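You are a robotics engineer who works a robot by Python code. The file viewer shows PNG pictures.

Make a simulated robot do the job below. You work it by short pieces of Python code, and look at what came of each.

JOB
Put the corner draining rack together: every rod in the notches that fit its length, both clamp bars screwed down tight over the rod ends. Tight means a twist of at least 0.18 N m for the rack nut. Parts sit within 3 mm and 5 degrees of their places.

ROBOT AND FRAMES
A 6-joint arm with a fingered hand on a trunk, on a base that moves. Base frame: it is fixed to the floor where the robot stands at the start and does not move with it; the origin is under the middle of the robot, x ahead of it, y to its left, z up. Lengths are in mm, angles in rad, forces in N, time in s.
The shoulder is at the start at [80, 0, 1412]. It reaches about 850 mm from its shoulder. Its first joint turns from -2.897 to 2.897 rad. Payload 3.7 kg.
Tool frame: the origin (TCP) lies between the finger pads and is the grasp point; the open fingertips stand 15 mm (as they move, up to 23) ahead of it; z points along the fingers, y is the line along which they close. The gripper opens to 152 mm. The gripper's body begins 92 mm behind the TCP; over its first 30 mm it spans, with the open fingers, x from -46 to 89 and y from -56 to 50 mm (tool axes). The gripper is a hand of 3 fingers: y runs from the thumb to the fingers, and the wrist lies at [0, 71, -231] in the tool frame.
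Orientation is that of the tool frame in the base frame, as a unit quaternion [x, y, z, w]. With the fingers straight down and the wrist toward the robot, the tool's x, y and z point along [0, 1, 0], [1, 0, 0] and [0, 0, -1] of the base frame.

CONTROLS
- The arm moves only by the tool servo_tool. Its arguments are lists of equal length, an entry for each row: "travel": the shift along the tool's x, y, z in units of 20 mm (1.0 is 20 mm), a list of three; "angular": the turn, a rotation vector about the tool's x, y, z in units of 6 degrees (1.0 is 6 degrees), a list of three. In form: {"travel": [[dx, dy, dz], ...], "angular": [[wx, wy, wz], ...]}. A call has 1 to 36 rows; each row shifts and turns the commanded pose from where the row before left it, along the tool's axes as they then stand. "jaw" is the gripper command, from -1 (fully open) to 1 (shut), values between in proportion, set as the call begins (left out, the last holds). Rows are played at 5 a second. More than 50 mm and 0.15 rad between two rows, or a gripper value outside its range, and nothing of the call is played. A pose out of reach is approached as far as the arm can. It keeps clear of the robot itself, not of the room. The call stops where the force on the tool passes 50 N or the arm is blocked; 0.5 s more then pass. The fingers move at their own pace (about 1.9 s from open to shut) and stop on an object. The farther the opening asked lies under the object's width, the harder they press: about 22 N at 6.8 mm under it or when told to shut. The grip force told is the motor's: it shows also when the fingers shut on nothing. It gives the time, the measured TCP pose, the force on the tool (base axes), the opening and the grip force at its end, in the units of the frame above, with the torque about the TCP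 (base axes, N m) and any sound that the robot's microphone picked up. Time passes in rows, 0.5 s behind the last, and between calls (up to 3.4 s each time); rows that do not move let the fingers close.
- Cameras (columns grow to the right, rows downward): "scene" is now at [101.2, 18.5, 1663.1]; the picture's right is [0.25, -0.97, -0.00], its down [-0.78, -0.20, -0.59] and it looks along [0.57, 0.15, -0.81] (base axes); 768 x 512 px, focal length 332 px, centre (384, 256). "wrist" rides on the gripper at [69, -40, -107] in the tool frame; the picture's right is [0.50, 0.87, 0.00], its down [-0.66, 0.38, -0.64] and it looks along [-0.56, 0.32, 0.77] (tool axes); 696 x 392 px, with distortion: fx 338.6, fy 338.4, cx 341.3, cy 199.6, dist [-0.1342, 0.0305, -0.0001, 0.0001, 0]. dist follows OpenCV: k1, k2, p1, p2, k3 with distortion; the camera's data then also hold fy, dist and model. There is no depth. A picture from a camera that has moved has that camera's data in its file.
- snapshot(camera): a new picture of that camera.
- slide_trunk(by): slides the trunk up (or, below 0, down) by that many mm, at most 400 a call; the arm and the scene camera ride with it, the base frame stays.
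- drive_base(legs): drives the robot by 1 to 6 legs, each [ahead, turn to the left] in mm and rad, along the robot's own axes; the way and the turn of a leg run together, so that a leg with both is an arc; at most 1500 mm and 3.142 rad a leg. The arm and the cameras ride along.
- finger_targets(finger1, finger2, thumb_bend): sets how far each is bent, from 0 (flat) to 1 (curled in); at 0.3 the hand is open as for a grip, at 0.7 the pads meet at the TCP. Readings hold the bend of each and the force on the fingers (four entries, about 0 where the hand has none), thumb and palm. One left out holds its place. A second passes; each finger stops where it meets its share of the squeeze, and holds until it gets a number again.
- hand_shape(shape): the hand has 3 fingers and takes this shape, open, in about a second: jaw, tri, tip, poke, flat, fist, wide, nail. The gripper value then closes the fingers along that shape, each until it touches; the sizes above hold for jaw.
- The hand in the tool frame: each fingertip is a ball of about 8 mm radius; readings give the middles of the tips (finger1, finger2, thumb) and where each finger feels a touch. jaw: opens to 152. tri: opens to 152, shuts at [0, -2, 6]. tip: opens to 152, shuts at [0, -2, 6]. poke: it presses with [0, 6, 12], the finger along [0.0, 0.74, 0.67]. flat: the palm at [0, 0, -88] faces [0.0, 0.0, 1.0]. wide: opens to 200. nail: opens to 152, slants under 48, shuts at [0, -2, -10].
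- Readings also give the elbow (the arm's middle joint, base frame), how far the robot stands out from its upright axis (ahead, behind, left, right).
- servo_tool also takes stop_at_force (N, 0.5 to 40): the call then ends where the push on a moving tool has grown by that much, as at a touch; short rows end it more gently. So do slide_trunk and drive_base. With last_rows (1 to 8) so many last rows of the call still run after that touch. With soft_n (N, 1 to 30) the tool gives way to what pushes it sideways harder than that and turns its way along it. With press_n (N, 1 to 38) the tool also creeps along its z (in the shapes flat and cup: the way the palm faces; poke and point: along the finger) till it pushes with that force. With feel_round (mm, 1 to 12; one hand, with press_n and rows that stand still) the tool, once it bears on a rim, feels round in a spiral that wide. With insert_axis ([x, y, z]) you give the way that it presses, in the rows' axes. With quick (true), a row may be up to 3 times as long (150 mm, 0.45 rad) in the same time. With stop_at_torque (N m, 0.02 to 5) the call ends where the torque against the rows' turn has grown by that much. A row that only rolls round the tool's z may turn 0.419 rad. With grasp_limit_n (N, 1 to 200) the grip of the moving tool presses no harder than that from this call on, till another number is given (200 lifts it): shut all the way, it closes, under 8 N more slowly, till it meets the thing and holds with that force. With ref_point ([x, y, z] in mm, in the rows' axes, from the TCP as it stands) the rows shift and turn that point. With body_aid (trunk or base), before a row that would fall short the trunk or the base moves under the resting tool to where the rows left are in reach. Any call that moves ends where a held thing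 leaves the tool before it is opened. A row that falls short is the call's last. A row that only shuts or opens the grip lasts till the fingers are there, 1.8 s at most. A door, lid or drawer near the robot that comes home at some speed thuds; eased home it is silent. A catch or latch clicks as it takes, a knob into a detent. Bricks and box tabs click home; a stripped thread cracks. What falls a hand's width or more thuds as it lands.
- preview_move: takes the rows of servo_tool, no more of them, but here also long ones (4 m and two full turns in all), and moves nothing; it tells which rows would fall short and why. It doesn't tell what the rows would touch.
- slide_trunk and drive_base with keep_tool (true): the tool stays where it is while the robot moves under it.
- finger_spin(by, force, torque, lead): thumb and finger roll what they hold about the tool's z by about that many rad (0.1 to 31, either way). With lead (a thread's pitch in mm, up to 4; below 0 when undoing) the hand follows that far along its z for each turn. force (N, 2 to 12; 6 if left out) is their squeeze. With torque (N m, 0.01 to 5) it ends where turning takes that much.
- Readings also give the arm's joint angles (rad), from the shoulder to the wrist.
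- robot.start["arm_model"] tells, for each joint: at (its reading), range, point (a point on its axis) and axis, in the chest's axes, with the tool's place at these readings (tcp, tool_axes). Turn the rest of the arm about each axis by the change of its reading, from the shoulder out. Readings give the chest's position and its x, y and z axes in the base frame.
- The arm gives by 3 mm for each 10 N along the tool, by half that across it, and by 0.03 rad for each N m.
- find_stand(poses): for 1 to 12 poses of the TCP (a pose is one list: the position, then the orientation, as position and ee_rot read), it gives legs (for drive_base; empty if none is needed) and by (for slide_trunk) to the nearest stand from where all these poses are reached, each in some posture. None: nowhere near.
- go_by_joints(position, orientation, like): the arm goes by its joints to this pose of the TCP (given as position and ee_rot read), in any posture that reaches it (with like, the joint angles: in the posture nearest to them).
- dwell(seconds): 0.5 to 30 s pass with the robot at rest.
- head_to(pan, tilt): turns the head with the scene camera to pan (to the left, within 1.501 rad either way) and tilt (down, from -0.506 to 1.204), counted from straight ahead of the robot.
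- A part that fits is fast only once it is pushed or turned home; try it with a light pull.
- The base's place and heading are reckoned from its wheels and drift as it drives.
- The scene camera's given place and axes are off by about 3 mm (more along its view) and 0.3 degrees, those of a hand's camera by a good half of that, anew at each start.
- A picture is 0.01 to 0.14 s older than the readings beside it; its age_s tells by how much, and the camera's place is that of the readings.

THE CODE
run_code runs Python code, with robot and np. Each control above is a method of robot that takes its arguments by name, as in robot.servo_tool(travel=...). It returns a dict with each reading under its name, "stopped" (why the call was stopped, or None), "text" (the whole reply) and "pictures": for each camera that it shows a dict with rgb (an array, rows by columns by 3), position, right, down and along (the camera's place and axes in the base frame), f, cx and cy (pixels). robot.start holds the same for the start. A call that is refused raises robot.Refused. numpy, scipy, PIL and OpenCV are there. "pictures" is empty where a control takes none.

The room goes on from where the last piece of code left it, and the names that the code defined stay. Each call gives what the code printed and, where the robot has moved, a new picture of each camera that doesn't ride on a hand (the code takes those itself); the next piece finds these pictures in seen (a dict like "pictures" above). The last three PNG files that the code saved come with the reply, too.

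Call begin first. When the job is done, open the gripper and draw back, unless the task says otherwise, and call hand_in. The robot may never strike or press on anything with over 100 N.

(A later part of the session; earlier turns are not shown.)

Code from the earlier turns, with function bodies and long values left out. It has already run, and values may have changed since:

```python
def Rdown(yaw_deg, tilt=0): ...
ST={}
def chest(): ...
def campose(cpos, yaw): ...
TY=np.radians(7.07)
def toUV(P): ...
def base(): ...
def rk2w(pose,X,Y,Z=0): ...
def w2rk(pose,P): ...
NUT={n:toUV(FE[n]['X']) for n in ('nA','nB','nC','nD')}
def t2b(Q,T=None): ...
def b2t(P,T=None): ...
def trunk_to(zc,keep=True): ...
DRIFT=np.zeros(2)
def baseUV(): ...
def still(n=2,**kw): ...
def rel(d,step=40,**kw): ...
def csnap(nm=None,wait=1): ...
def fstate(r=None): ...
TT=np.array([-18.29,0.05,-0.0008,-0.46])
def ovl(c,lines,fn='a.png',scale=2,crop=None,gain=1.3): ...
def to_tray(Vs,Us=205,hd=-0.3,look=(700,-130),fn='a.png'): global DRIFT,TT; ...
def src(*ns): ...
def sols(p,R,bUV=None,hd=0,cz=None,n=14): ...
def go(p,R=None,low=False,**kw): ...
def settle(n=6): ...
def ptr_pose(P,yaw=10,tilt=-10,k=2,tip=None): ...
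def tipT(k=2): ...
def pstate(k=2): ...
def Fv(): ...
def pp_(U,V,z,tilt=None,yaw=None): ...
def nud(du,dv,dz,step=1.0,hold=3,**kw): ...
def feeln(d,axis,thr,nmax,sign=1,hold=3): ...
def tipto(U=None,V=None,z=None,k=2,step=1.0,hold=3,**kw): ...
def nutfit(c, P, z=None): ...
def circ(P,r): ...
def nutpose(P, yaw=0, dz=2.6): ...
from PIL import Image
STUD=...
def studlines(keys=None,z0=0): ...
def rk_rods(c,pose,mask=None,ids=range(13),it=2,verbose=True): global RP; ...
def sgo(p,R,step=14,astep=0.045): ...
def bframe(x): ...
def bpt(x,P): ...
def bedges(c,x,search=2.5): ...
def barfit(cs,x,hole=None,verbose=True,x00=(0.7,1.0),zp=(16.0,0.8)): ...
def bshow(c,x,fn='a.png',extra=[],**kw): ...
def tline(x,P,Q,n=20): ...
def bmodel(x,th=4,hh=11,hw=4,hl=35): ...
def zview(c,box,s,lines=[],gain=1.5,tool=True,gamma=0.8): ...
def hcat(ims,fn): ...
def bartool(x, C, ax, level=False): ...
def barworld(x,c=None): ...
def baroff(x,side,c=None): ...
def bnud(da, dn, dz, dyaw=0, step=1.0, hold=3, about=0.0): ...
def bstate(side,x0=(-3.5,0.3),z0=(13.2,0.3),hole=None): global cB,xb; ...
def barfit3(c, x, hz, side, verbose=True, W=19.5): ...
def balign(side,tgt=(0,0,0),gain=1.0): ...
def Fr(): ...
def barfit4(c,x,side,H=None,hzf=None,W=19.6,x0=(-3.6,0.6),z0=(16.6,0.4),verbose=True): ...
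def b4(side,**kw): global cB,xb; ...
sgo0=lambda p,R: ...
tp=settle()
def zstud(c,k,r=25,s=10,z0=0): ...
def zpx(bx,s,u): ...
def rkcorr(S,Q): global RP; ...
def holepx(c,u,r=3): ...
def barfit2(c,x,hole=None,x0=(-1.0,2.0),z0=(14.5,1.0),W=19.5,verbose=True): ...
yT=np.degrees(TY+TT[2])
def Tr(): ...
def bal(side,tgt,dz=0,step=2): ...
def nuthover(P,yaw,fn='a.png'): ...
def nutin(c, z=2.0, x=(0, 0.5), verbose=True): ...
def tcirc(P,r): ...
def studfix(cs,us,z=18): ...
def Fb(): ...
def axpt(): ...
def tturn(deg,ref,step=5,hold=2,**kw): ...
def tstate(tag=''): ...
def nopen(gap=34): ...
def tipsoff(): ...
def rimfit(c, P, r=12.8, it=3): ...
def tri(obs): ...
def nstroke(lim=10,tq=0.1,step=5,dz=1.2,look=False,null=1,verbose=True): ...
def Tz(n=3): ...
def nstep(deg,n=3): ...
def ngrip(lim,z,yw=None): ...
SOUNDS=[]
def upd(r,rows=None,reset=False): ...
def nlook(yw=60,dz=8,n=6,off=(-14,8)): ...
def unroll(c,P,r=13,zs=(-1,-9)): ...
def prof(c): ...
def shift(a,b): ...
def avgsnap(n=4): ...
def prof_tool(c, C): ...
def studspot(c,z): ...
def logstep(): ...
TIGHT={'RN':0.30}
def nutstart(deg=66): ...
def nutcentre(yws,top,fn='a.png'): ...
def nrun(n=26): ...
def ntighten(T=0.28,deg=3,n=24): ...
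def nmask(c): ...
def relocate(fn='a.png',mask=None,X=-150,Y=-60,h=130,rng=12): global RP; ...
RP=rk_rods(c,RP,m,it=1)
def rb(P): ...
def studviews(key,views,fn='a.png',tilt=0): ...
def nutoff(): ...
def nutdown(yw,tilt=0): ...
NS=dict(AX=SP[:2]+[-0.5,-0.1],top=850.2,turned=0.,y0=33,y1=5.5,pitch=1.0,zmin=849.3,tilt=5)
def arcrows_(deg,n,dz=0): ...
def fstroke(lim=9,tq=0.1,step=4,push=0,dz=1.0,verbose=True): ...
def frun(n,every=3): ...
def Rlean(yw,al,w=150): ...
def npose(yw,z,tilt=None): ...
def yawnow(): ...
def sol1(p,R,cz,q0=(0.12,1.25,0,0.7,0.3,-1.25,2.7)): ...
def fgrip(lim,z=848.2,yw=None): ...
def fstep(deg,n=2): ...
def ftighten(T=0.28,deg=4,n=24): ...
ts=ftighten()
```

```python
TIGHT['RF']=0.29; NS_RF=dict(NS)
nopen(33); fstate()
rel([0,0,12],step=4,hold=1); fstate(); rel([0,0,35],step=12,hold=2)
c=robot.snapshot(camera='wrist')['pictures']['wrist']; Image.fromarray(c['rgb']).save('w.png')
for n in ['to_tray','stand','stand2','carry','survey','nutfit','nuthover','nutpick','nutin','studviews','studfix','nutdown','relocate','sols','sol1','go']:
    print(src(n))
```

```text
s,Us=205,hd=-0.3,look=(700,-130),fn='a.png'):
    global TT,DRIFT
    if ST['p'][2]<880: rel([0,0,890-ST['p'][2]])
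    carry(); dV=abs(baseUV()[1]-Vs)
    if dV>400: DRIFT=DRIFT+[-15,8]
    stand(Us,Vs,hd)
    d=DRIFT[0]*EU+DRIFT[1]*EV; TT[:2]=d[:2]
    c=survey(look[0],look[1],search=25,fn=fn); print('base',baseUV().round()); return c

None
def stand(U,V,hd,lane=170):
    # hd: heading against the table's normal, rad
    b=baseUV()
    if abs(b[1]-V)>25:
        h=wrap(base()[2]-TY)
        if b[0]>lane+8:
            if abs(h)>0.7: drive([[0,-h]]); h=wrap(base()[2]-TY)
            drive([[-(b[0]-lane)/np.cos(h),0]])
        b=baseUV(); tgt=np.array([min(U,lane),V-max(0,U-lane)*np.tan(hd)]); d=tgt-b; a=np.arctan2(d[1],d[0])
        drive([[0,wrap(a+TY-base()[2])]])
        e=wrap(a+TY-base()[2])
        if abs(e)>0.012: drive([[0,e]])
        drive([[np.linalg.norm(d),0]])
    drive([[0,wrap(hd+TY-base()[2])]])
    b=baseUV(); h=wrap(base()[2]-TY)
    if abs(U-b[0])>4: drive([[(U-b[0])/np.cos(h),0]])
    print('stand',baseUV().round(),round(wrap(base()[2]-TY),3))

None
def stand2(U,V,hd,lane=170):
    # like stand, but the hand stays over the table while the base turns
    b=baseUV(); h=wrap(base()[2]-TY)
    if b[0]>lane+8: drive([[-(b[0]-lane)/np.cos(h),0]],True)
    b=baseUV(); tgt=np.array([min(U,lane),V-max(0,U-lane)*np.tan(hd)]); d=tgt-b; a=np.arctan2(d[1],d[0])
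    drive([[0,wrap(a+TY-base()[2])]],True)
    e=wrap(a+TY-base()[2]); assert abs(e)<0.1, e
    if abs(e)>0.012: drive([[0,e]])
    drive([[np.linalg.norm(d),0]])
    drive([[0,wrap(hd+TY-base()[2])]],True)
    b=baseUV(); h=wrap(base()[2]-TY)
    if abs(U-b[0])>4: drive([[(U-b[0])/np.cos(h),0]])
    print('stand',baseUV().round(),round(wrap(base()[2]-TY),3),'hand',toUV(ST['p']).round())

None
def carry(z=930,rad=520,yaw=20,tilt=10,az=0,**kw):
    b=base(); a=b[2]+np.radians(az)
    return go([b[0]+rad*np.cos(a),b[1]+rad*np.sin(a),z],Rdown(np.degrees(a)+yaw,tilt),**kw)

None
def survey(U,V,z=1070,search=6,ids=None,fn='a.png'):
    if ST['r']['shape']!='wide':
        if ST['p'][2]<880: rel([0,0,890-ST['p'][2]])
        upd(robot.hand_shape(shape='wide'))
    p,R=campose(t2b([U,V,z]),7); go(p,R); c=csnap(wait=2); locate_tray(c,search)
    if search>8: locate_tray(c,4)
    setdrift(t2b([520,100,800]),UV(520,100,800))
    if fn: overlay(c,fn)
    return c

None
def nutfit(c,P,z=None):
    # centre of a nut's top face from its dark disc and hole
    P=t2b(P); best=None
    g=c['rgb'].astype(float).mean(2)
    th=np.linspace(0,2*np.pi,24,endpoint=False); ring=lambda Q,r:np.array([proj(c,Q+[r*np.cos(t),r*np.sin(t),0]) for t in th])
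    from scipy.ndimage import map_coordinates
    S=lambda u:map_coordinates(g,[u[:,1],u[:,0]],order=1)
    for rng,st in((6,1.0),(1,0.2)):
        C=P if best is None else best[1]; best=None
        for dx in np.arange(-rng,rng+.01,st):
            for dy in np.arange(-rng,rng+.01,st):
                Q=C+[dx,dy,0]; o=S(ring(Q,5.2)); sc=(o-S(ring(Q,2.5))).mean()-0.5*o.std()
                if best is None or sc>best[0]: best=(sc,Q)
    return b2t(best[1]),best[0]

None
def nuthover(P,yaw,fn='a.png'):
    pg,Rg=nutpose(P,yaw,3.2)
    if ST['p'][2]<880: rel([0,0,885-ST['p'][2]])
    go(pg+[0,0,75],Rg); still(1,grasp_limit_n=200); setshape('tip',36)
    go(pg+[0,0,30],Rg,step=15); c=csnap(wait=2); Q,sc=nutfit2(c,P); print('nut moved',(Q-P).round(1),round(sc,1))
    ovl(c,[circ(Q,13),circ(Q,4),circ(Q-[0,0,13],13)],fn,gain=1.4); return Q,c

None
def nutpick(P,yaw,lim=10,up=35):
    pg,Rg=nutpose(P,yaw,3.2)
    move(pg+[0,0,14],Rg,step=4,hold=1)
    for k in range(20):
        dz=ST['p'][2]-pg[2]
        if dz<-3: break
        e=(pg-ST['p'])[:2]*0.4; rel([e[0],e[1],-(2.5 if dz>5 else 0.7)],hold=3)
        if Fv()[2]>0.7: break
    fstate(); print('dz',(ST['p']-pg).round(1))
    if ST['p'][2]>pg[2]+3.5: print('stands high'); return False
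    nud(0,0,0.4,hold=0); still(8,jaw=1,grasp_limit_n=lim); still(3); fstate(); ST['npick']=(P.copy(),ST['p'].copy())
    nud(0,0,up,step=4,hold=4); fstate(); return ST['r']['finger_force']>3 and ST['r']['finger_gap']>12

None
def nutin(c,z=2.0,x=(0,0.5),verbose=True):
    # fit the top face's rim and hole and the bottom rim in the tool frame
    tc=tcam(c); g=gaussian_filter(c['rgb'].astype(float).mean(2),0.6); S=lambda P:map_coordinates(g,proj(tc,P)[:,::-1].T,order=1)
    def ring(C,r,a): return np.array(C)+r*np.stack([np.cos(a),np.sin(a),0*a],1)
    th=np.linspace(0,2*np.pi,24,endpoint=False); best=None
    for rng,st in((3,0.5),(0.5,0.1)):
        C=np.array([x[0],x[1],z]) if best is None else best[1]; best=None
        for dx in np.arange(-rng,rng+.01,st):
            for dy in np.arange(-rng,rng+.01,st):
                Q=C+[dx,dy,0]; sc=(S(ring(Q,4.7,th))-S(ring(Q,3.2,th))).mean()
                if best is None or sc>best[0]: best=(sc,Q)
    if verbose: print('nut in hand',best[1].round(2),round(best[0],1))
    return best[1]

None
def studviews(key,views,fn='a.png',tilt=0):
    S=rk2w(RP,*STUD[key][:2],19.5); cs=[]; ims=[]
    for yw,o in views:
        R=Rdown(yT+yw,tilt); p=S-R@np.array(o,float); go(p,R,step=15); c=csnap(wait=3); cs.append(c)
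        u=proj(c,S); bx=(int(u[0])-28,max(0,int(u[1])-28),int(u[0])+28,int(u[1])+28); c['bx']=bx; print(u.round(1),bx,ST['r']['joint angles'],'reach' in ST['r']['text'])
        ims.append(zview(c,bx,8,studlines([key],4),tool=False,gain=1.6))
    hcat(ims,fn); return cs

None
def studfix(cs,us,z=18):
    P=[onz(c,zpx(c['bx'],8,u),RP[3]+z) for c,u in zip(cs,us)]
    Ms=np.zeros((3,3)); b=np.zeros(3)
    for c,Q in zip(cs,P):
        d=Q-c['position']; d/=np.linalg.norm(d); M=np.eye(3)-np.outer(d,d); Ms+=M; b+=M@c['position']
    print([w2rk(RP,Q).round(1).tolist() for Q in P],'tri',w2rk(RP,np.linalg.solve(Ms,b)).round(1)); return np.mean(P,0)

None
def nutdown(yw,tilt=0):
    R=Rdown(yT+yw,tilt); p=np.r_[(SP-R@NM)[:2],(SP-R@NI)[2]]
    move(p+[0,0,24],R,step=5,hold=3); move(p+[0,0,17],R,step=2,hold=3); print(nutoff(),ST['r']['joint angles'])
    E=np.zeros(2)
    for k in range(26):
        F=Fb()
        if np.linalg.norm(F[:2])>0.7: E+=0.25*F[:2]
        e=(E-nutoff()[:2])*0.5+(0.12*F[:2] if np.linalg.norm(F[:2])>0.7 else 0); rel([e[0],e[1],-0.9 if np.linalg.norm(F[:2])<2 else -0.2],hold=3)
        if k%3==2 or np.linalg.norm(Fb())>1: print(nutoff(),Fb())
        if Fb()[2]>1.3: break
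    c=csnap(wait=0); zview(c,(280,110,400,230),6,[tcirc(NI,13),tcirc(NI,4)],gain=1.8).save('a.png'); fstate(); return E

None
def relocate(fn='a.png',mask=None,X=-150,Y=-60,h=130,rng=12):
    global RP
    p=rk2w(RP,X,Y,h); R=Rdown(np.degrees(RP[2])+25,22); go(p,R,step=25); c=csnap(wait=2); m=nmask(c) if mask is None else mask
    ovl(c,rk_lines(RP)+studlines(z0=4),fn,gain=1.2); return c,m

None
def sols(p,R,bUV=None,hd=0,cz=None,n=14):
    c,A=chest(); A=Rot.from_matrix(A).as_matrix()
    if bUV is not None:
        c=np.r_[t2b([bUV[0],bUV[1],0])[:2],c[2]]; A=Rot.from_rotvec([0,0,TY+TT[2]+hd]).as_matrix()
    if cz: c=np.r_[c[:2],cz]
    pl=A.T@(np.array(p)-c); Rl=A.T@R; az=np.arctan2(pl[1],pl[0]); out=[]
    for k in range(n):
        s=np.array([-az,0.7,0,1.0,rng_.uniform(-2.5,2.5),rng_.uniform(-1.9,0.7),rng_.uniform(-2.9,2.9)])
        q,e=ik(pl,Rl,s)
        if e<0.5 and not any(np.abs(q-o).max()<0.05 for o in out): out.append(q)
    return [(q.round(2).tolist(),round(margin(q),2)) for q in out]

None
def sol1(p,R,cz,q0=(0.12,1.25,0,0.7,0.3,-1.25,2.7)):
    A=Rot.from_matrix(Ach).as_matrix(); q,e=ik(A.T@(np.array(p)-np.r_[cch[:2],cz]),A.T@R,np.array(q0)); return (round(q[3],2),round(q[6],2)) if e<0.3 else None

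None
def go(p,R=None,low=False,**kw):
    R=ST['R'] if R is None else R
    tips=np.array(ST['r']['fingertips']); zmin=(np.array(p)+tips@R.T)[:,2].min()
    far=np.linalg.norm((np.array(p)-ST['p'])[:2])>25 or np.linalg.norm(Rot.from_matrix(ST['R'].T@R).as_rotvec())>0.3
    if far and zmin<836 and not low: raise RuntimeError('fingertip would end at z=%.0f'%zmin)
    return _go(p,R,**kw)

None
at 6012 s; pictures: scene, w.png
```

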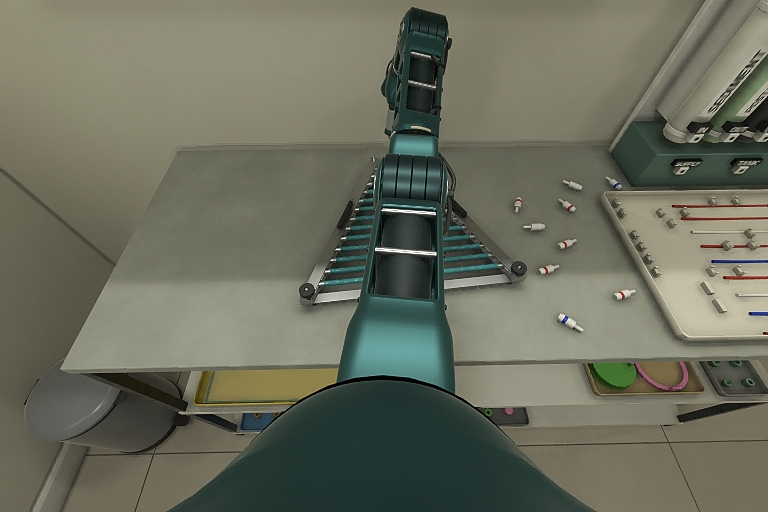

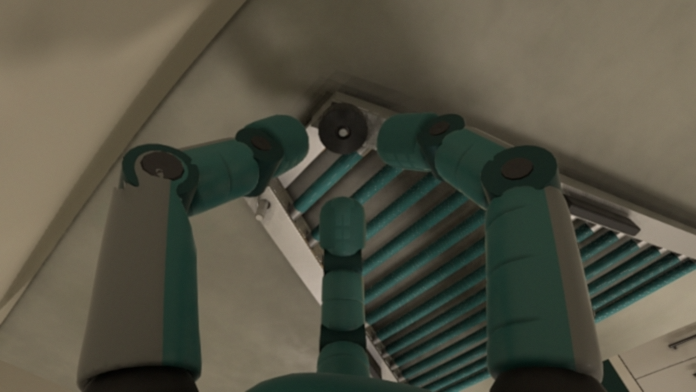

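```python
print(RP,STUD,TT,TY,yT,DRIFT,baseUV(),base(),chest())
for k in STUD: print(k,toUV(rk2w(RP,*STUD[k][:2],19.5)).round(1),rk2w(RP,*STUD[k][:2],19.5).round(1))
print(w2rk(RP,np.r_[NS['AX'],840]))
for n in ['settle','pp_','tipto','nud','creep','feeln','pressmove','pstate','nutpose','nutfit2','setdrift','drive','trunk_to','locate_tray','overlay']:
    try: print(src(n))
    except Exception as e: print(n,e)
```

```text
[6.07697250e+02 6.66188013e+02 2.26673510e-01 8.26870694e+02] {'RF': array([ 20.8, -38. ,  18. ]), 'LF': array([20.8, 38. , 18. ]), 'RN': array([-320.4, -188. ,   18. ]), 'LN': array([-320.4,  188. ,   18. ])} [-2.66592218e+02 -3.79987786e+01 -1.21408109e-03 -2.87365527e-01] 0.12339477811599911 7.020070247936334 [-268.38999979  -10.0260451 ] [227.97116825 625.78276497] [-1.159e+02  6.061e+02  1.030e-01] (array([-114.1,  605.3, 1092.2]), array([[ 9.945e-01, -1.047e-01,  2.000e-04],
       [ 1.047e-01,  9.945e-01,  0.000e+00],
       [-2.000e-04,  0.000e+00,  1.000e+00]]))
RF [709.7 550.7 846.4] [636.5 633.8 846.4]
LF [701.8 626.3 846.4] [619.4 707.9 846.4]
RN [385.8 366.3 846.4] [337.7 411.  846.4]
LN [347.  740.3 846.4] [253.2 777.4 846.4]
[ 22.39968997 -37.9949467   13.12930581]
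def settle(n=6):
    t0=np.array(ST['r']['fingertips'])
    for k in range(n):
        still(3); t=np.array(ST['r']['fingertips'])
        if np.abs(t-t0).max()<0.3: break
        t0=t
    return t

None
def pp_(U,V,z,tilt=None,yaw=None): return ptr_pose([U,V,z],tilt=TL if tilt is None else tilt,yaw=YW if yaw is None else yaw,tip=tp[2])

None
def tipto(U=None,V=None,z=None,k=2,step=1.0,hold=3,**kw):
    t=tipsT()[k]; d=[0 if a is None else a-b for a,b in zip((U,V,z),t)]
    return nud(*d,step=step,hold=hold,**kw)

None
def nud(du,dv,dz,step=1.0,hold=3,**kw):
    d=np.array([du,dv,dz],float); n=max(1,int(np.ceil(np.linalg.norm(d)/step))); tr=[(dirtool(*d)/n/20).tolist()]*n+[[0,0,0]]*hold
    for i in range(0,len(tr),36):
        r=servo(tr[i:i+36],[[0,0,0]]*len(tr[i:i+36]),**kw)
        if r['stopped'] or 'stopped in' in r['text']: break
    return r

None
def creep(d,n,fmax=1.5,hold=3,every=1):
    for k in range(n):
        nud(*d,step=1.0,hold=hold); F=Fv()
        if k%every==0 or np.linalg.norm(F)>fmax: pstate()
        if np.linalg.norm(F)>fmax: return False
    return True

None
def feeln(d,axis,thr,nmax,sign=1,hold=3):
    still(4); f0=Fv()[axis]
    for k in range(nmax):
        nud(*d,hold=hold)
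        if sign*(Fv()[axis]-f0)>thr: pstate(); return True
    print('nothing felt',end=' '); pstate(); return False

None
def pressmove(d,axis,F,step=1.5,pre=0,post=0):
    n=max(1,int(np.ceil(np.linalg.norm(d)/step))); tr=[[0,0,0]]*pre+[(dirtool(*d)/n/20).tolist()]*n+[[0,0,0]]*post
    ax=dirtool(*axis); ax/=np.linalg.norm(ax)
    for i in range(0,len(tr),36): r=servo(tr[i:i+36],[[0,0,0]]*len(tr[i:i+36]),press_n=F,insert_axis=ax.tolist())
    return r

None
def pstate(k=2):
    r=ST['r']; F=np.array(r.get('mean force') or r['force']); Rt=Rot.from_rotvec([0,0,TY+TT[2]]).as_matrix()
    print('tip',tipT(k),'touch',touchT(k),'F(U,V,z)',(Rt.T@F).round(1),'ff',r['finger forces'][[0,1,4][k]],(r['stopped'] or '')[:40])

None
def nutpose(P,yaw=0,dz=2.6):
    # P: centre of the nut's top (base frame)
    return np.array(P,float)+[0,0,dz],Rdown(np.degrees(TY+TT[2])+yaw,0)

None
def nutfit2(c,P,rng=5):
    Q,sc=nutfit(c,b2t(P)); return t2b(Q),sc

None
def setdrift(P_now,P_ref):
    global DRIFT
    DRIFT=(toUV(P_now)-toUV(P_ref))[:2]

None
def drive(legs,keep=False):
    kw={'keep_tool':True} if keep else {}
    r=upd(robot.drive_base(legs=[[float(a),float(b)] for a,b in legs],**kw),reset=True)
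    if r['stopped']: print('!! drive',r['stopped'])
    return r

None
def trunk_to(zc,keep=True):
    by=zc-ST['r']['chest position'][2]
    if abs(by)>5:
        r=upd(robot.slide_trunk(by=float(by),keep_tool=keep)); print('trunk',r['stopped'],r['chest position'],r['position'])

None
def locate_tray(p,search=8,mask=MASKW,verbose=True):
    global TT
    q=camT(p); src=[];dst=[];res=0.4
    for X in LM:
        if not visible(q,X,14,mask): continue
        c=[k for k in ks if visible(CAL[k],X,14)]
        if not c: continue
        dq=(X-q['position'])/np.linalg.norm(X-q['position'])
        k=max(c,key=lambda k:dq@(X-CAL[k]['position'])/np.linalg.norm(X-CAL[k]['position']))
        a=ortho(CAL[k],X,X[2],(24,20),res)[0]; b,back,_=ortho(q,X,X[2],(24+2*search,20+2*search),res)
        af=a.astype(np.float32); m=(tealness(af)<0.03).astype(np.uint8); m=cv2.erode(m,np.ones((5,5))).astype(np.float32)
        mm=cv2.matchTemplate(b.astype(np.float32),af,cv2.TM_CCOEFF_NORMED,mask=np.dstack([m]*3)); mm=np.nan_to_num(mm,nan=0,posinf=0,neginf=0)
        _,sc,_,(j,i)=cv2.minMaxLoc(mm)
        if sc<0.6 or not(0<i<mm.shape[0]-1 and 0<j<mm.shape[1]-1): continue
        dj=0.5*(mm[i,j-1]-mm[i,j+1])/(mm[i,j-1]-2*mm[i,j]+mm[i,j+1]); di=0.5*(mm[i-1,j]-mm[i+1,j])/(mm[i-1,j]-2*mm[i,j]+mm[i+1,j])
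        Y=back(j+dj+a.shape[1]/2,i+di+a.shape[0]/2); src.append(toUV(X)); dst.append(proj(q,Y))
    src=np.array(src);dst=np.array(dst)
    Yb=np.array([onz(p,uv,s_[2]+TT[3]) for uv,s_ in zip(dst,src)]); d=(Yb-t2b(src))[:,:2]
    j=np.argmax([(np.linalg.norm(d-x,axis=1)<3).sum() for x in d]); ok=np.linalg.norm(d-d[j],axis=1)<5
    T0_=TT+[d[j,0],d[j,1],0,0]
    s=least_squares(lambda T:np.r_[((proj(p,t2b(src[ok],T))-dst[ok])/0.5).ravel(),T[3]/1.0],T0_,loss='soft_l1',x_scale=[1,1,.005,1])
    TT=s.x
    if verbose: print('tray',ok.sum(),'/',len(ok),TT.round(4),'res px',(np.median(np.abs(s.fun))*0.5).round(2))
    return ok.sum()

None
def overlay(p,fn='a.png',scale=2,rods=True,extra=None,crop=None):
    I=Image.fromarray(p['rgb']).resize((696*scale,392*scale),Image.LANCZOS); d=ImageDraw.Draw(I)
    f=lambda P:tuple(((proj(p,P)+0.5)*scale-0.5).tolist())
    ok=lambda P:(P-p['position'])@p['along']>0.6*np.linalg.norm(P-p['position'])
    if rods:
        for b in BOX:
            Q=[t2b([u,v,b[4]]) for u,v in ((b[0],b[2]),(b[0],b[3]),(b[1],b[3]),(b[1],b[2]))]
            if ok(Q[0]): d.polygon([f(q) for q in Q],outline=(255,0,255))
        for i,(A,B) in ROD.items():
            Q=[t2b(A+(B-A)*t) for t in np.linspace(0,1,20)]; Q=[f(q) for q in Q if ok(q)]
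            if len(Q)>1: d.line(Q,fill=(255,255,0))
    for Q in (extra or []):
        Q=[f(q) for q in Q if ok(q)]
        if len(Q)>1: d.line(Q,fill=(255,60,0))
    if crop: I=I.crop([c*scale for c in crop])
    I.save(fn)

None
at 6012 s; pictures: none, as the robot has not moved
```

```python
cch,Ach=chest(); S=rk2w(RP,*STUD['LF'][:2],19.5)+[0.9,0.4,0]
def rng_for(al,w,cz,z=848.2,dch=(0,0)):
    out=[]
    for yw in range(-10,60,3):
        R=Rlean(yw,al,w); p=np.r_[S[:2]-(R@[0,0,6.])[:2]-np.array(dch),z]; s=sol1(p,R,cz)
        if s and abs(s[1])<2.9: out.append((yw,s[0],s[1]))
    return out
for cz in (1060,1090):
  for al,w in ((0,90),(3.5,60),(3.5,90),(3.5,150),(6,30),(6,60),(6,90),(6,120)):
    o=rng_for(al,w,cz); print(cz,al,w,o[0] if o else None,[x for x in o if x[1]>=0.6][-1:] )
print(robot.start['arm_model'] if False else [ (j['range']) for j in robot.start['arm_model']['joints']] if isinstance(robot.start['arm_model'],dict) and 'joints' in robot.start['arm_model'] else robot.start['arm_model'])
```

```text
1060 0 90 (17, np.float64(0.65), np.float64(2.85)) [(23, np.float64(0.6), np.float64(2.73))]
1060 3.5 60 (17, np.float64(0.79), np.float64(2.86)) [(32, np.float64(0.62), np.float64(2.56))]
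1060 3.5 90 (17, np.float64(0.83), np.float64(2.86)) [(38, np.float64(0.62), np.float64(2.46))]
1060 3.5 150 (17, np.float64(0.8), np.float64(2.85)) [(41, np.float64(0.63), np.float64(2.4))]
1060 6 30 (17, np.float64(0.72), np.float64(2.85)) [(23, np.float64(0.64), np.float64(2.73))]
1060 6 60 (17, np.float64(0.86), np.float64(2.86)) [(35, np.float64(0.63), np.float64(2.51))]
1060 6 90 (17, np.float64(0.94), np.float64(2.86)) [(44, np.float64(0.63), np.float64(2.34))]
1060 6 120 (17, np.float64(0.94), np.float64(2.85)) [(50, np.float64(0.63), np.float64(2.24))]
1090 0 90 (17, np.float64(0.65), np.float64(2.84)) [(23, np.float64(0.61), np.float64(2.72))]
1090 3.5 60 (17, np.float64(0.79), np.float64(2.84)) [(32, np.float64(0.62), np.float64(2.54))]
1090 3.5 90 (17, np.float64(0.83), np.float64(2.85)) [(38, np.float64(0.62), np.float64(2.43))]
1090 3.5 150 (17, np.float64(0.8), np.float64(2.84)) [(41, np.float64(0.63), np.float64(2.38))]
1090 6 30 (17, np.float64(0.72), np.float64(2.84)) [(23, np.float64(0.64), np.float64(2.71))]
1090 6 60 (17, np.float64(0.86), np.float64(2.85)) [(35, np.float64(0.63), np.float64(2.48))]
1090 6 90 (17, np.float64(0.93), np.float64(2.85)) [(44, np.float64(0.62), np.float64(2.31))]
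1090 6 120 (17, np.float64(0.94), np.float64(2.84)) [(50, np.float64(0.63), np.float64(2.21))]
{'at': [0.4653, 0.92869, 0.0, 0.45885, -0.32428, -2.0101, -0.50929], 'range': [[-2.86234, 2.86234], [-1.15192, 2.16421], [0.0, 0.0], [0.03491, 2.56563], [-2.86234, 2.86234], [-2.00713, 0.95993], [-3.00197, 3.00197]], 'point': [[79.9, 0.1, 98.3], [79.9, 0.1, 0.1], [153.2, -36.7, -61.3], [343.0, -131.9, -176.2], [410.9, -166.0, -226.0], [567.2, -244.5, -258.4], [522.3, -244.5, -312.0]], 'axis': [[0.0, -0.0001, -1.0], [-0.4487, -0.8937, 0.0001], [0.0, 0.0, 0.0], [-0.4487, -0.8937, 0.0001], [0.8787, -0.4412, -0.1821], [-0.3734, -0.8731, 0.3134], [-0.6427, -0.0001, -0.7661]], 'slides': [False, False, False, False, False, False, False], 'tcp': [496.6, -244.6, -489.0], 'tool_axes': [[-0.0001, 1.0, 0.0], [1.0, 0.0001, 0.0001], [0.0001, 0.0, -1.0]]}
at 6012 s; pictures: none, as the robot has not moved
```

```python
b=base(); a=b[2]
for cz in (1092,1150,1200,1250):
    print(cz,'carry',sols([b[0]+520*np.cos(a),b[1]+520*np.sin(a),930],Rdown(np.degrees(a)+20,10),cz=cz))
    for bUV in ((205,-100),):
        p,R=campose(t2b([700,-130,1070]),7); print('  survey',sols(p,R,bUV=bUV,hd=-0.3,cz=cz))
        p,R=ptr_pose([817.6,-303.3,828],yaw=-5,tilt=-6,tip=np.array([0,-109,-9.])); print('  ptr',sols(p,R,bUV=bUV,hd=-0.3,cz=cz))
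        p,R=nutpose(t2b([775,-262,819]),5); print('  pick',sols(p,R,bUV=bUV,hd=-0.3,cz=cz))
print(tp)
```

```text
1092 carry []
  survey [([-0.04, 0.6, 0.0, 2.53, 0.91, -1.95, 2.49], 0.04)]
  ptr []
  pick [([0.03, 0.75, 0.0, 1.73, 0.27, -1.82, 2.88], 0.12)]
1150 carry []
  survey [([-0.04, 0.39, 0.0, 2.5, 0.85, -1.8, 2.29], 0.06)]
  ptr [([0.11, 0.6, 0.0, 1.85, 0.19, -1.87, 2.93], 0.08)]
  pick [([0.03, 0.64, 0.0, 1.68, 0.26, -1.67, 2.84], 0.16)]
1200 carry [([0.11, 0.51, 0.0, 2.21, 0.36, -1.88, 2.95], 0.05)]
  survey [([-0.04, 0.22, 0.0, 2.45, 0.82, -1.65, 2.13], 0.12)]
  ptr [([0.11, 0.51, 0.0, 1.79, 0.18, -1.73, 2.9], 0.1)]
  pick [([0.03, 0.57, 0.0, 1.61, 0.26, -1.53, 2.8], 0.2)]
1250 carry [([0.11, 0.39, 0.0, 2.16, 0.35, -1.72, 2.89], 0.11)]
  survey [([-0.04, 0.09, 0.0, 2.36, 0.82, -1.5, 1.96], 0.21)]
  ptr [([0.11, 0.44, 0.0, 1.7, 0.18, -1.57, 2.87], 0.13)]
  pick [([0.03, 0.51, 0.0, 1.52, 0.27, -1.38, 2.76], 0.24)]
[[  95.2   55.5   -8.9]
 [ -95.    54.5   -9.2]
 [  -0.3 -107.6  -10.4]]
at 6012 s; pictures: none, as the robot has not moved
```

```python
RP_far=RP.copy(); BASE_far=base().copy()
rel([0,0,935-ST['p'][2]],hold=1)
b=base(); a=b[2]
go([b[0]+640*np.cos(a),b[1]+640*np.sin(a),935],Rdown(np.degrees(a)+20,10))
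trunk_to(1250); print(ST['r']['joint angles'])
c=to_tray(-100,205,-0.3,look=(700,-150))
```

```text
trunk None [-113.9, 606.9, 1248.7] [521.6, 672.7, 934.8]
[0.084, 0.665, 0.0, 1.628, 0.332, -1.473, 2.82]
stand [ 205. -111.] -0.31
tray 18 / 21 [-2.848869e+02 -5.097460e+01 -7.000000e-04  3.008000e-01] res px 0.6
tray 20 / 20 [-2.845121e+02 -5.152890e+01 -2.000000e-03 -5.671000e-01] res px 0.47
base [210. -97.]
at 6036 s; pictures: scene, a.png
```

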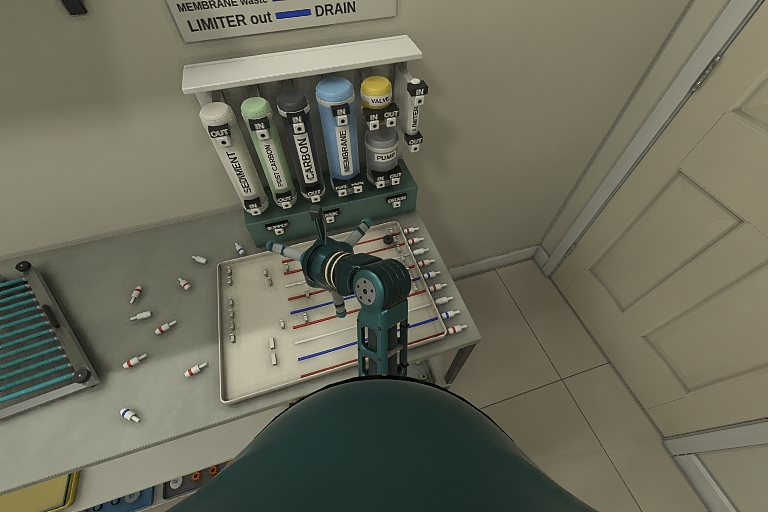

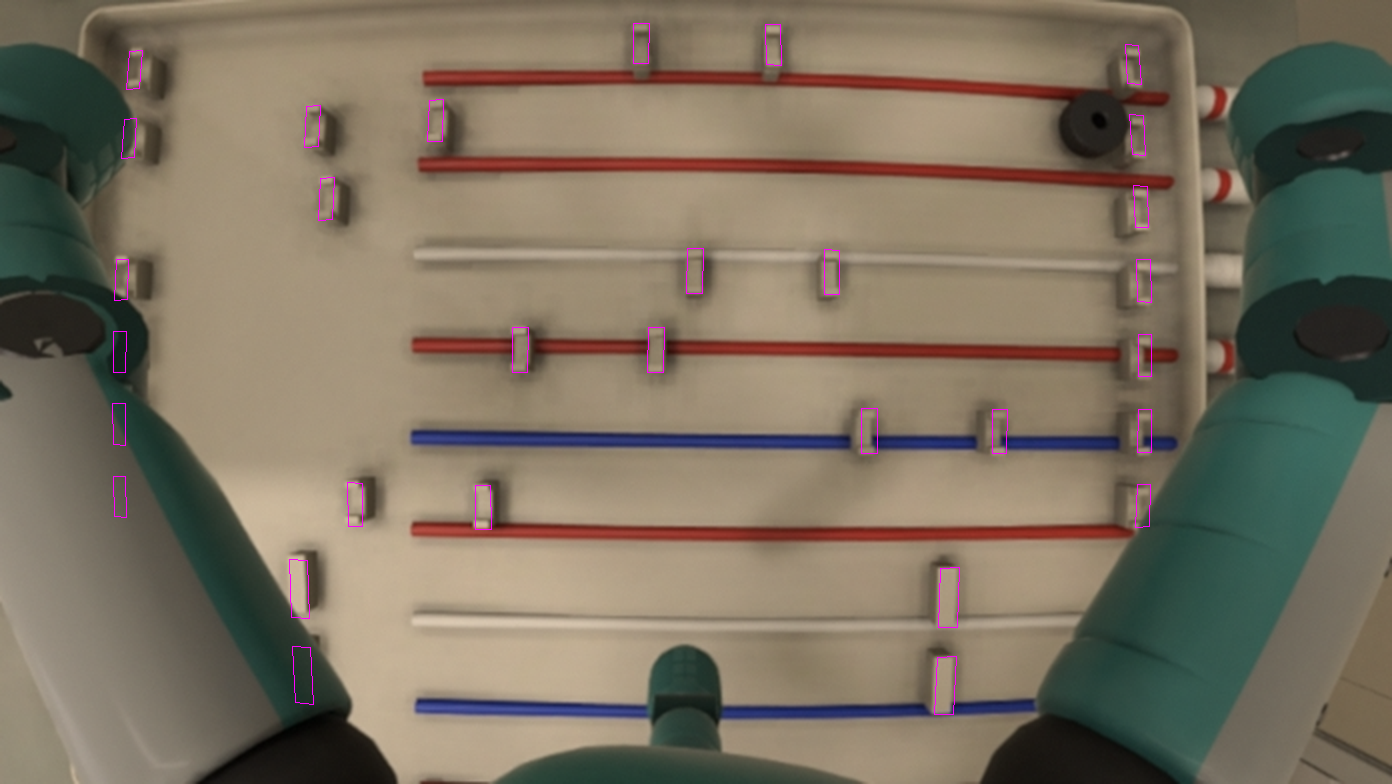

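```python
Q,sc=nutfit(c,NUT['nD']); print(Q,sc); NUT['nD']=Q
still(3,jaw=-1); tp=settle(); print(tp)
YW=-4; TL=-6
p,R=pp_(Q[0]-30,Q[1],900); print(sols(p,R)); go(p,R,step=25)
p,R=pp_(Q[0],Q[1],850); go(p,R,step=12,hold=2); pstate()
c=csnap(wait=2); Q2,sc=nutfit(c,Q); print(Q2,sc)
P=t2b(Q); ovl(c,[circ(P,13),circ(P,4)],'a.png',gain=1.3)
```

```text
[ 817.98287122 -303.15275473  819.21515303] 25.343228576360005
[[  94.2   53.9   -8.5]
 [ -93.5   55.1   -9.5]
 [   0.  -109.7  -10.5]]
[([0.15, 0.48, 0.0, 1.96, 0.22, -1.87, 2.88], 0.12)]
tip [ 817.1 -302.7  850.5] touch None F(U,V,z) [ 0.6 -0.  -0.3] ff 0.1 
[ 817.06288591 -302.43607697  819.21515303] 31.464099870268022
at 6042 s; pictures: scene, a.png
```

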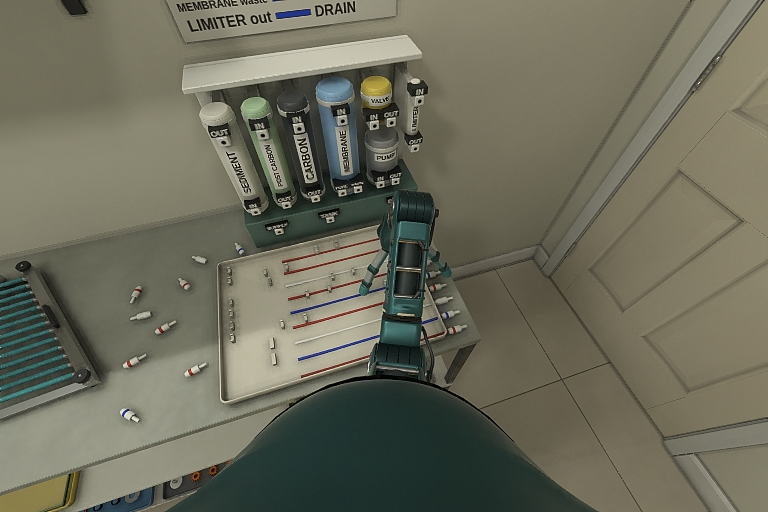

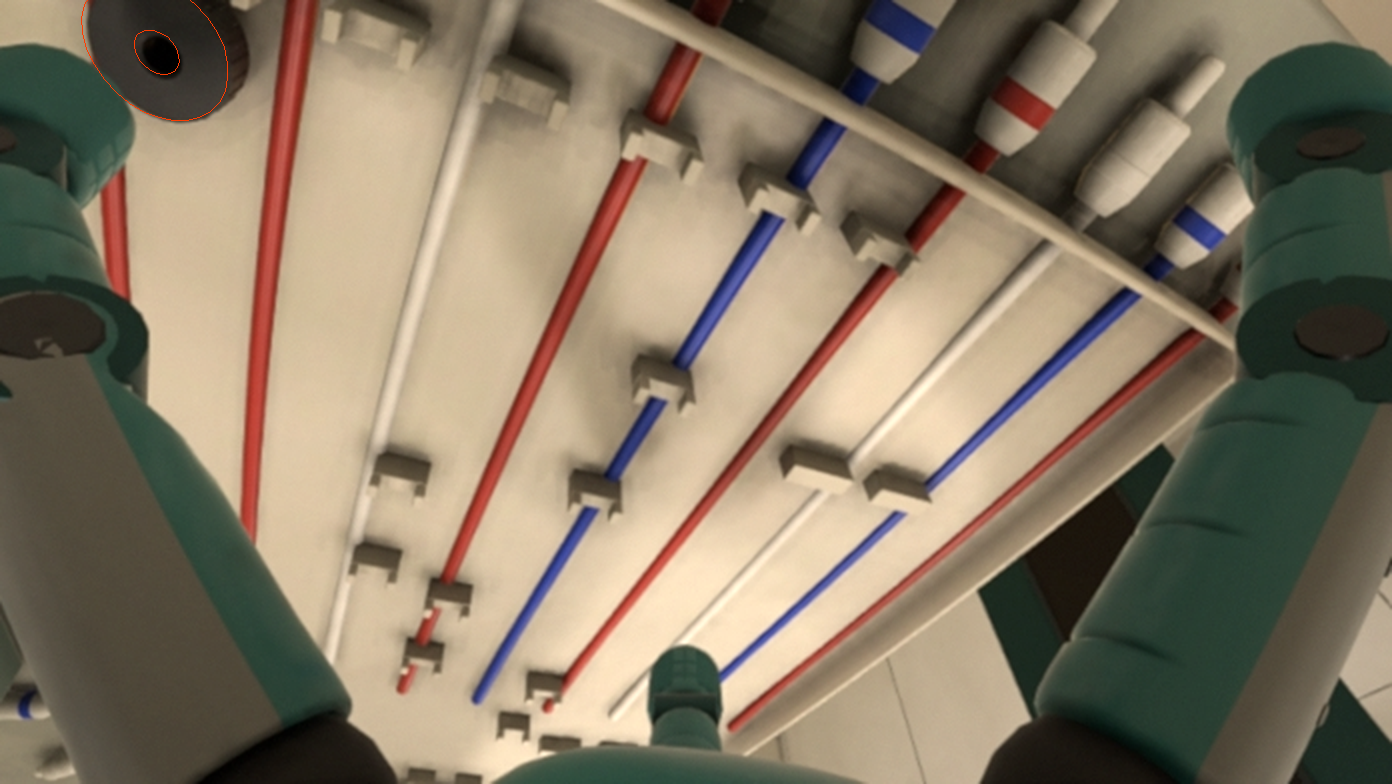

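```python
Qm=(Q+Q2)/2
tipto(Qm[0],Qm[1],834,step=2); tipto(Qm[0],Qm[1],832); pstate()
print(feeln((0,0,-0.8),2,1.0,12))
c=csnap(wait=0); P=t2b(Qm); ovl(c,[circ(P,13),circ(P,4)],'a.png',gain=1.3)
```

```text
tip [ 817.1 -302.8  832.1] touch None F(U,V,z) [ 0.1 -0.1  0.3] ff 0.1 
tip [ 816.9 -301.8  825.4] touch [ 820.8 -301.9  819.9] F(U,V,z) [ 0.1 -0.3  1.7] ff 1.6 
True
at 6055 s; pictures: scene, a.png
```

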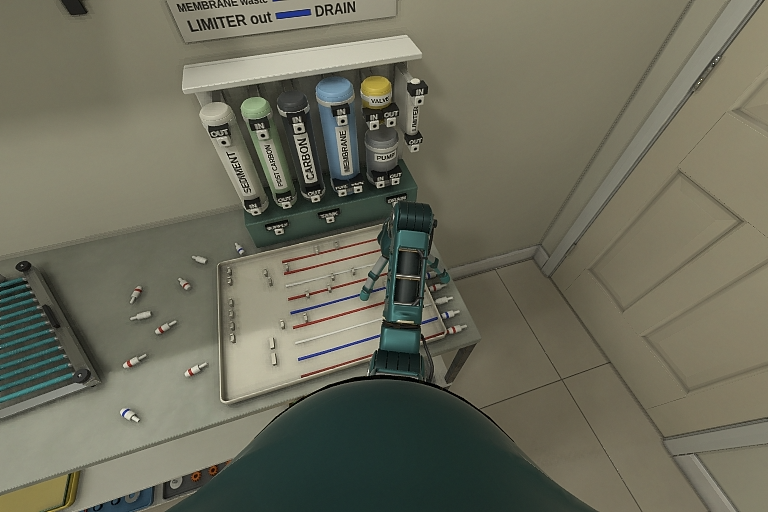

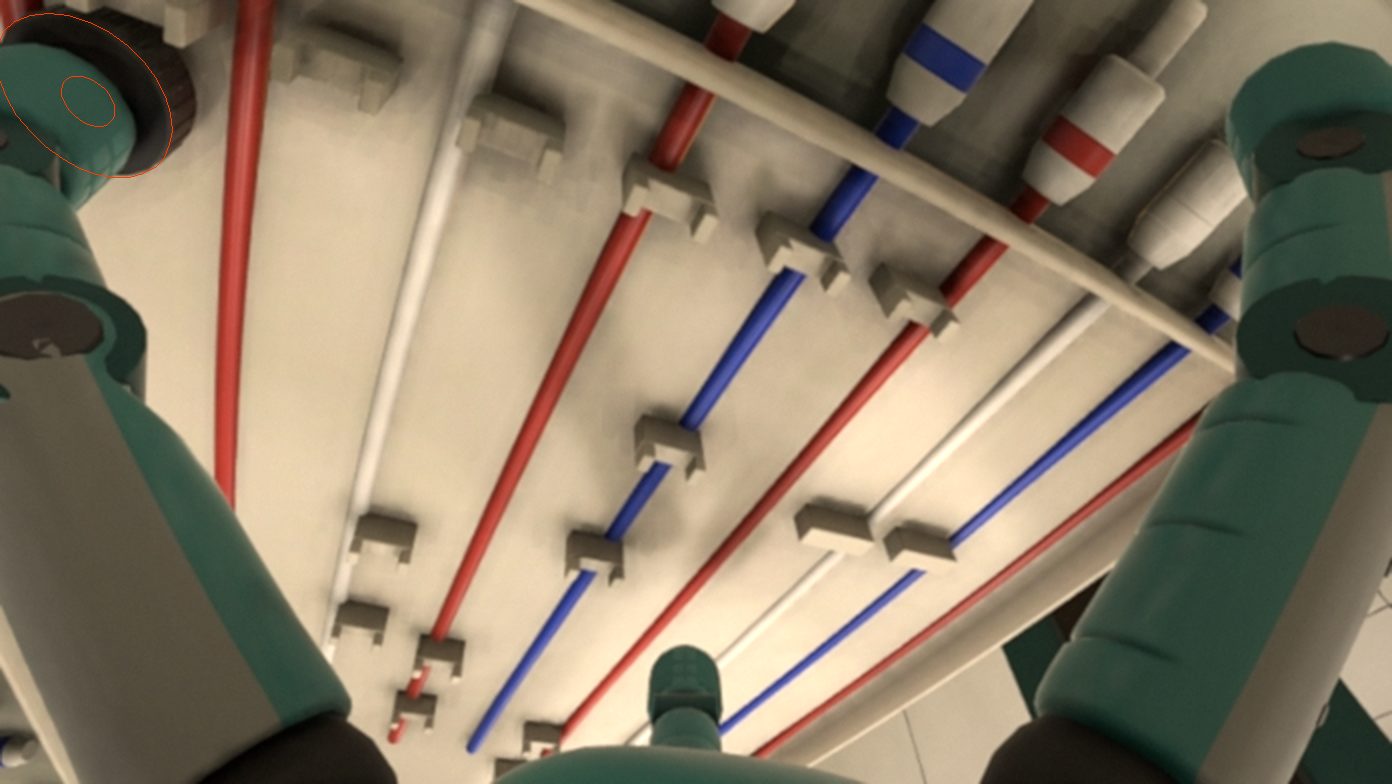

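```python
ims=[]
for k in range(3):
    nud(-0.5,3.5,0,step=0.7,hold=3); pstate()
    c=csnap(wait=0); t=tipT(2); P=t2b([t[0]+0.5,t[1]-0.8,819.2]); ims.append(zview(c,(0,0,160,130),3,[circ(P,13)],tool=False,gain=1.4))
hcat(ims,'a.png')
```

```text
tip [ 818.1 -298.7  826.1] touch [ 819.1 -300.1  820.2] F(U,V,z) [-0.3 -0.3  2.1] ff 1.9 
tip [ 817.2 -295.3  826. ] touch [ 818.7 -294.1  820.1] F(U,V,z) [0.3 0.3 2.1] ff 2.3 
tip [ 817.  -291.5  825.9] touch [ 821.  -292.3  818.7] F(U,V,z) [-0.  -0.3  1.9] ff 1.8
at 6061 s; pictures: scene, a.png
```

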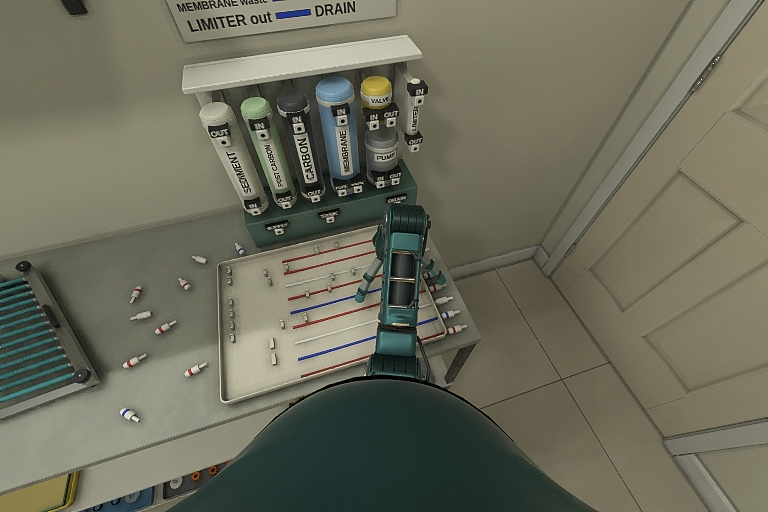

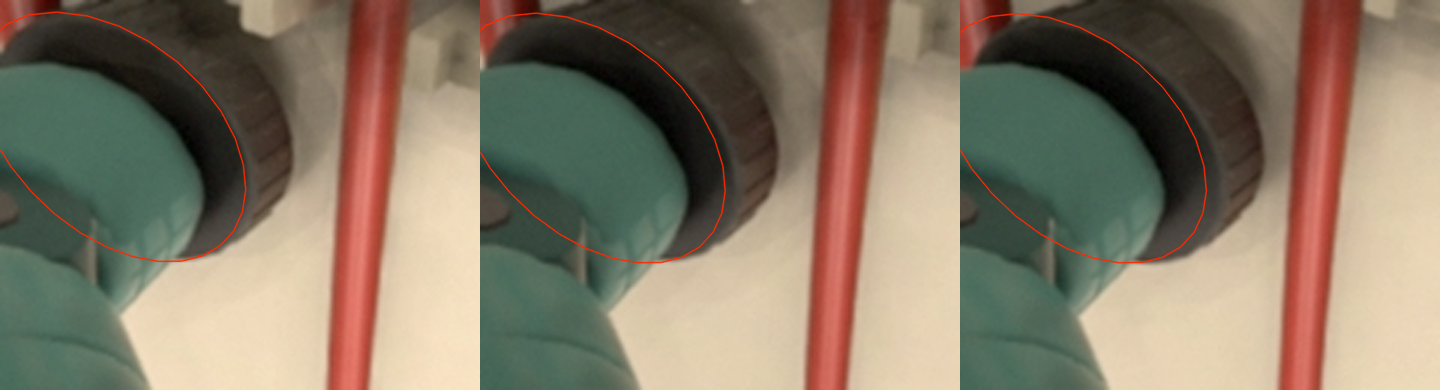

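```python
ims=[]
for k in range(8):
    F=Fv(); dz=0.3*(F[2]-2.0) if abs(F[2]-2)>0.8 else 0
    nud(-5.0,3.7,dz,step=0.9,hold=3); pstate()
    if np.linalg.norm(Fv()[:2])>2.5: break
    if k%3==1:
        c=csnap(wait=0); t=tipT(2); P=t2b([t[0]+0.5,t[1]-0.8,819.2]); ims.append(zview(c,(0,0,160,130),3,[circ(P,13)],tool=False,gain=1.4))
hcat(ims,'a.png')
```

```text
tip [ 810.5 -287.9  826.4] touch [ 816.  -287.8  819.7] F(U,V,z) [ 0.1 -0.5  2.3] ff 2.3 
tip [ 807.3 -283.9  825.9] touch [ 810.3 -282.6  820.4] F(U,V,z) [ 0.1 -0.6  2.6] ff 2.8 
tip [ 802.  -280.7  826.1] touch [ 805.7 -279.3  820.1] F(U,V,z) [ 0.  -0.1  3. ] ff 2.9 
tip [ 797.3 -277.2  826.4] touch [ 801.3 -274.6  819.1] F(U,V,z) [0.2 0.2 2. ] ff 2.0 
tip [ 792.2 -273.   826.6] touch [ 797.4 -271.7  820.3] F(U,V,z) [0.5 0.1 2.4] ff 2.3 
tip [ 786.4 -270.4  826.4] touch [ 792.1 -267.2  820. ] F(U,V,z) [0.4 0.  2.4] ff 2.4 
tip [ 781.6 -265.9  826.5] touch [ 787.6 -266.   819.6] F(U,V,z) [ 0.2 -0.4  3.2] ff 3.2 
tip [ 777.1 -261.8  826.8] touch [ 781.5 -260.9  818.7] F(U,V,z) [ 0.1 -0.1  2.7] ff 2.7
at 6079 s; pictures: scene, a.png
```

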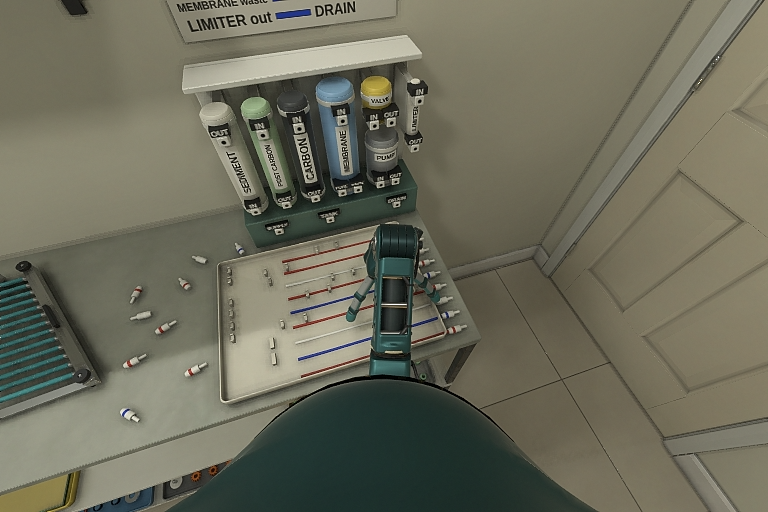

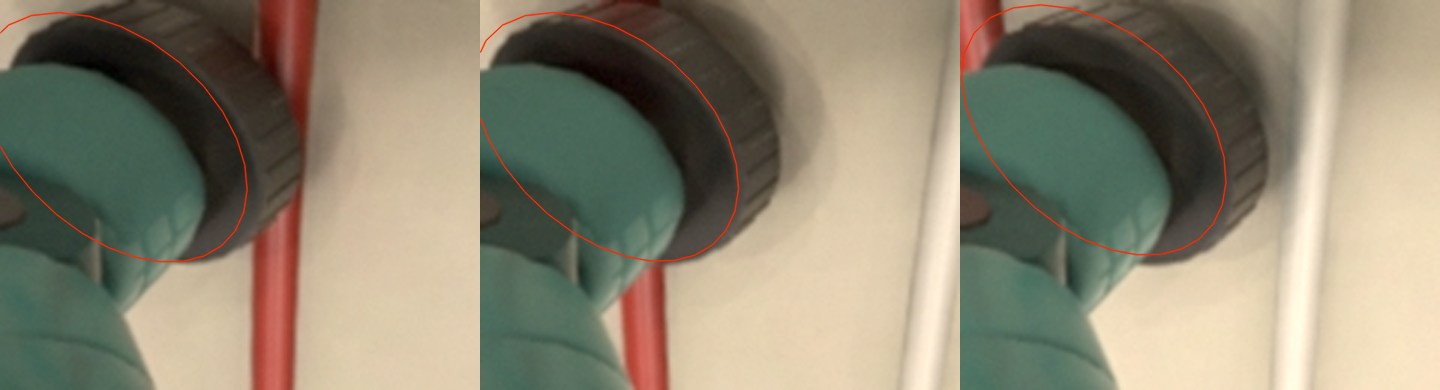

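```python
t=tipT(2); nud(0,0,6,step=1,hold=1); nud(0,0,18,step=4,hold=3)
c=csnap(wait=1); Q,sc=nutfit(c,np.array([t[0]+0.5,t[1]-0.5,819.2])); print(Q,sc); NUT['nD']=Q
P=t2b(Q); pg,Rg=nutpose(P,4,3.2); print(sols(pg,Rg),sols(pg+[0,0,75],Rg))
Q,c=nuthover(P,4); print(b2t(Q),ST['r']['joint angles'],ST['r']['chest position'])
```

```text
[ 773.86849596 -259.23623248  819.2       ] 21.950497577431864
[([0.02, 0.48, 0.0, 1.57, 0.26, -1.4, 2.78], 0.22)] [([0.02, 0.58, 0.0, 1.7, 0.26, -1.62, 2.84], 0.16)]
nut moved [ 1.6 -2.4  0. ] 16.8
[ 775.16609845 -261.81232017  819.2       ] [0.021, 0.527, 0.0, 1.614, 0.257, -1.492, 2.808] [-62.3, -120.5, 1248.3]
at 6090 s; pictures: scene, a.png
```

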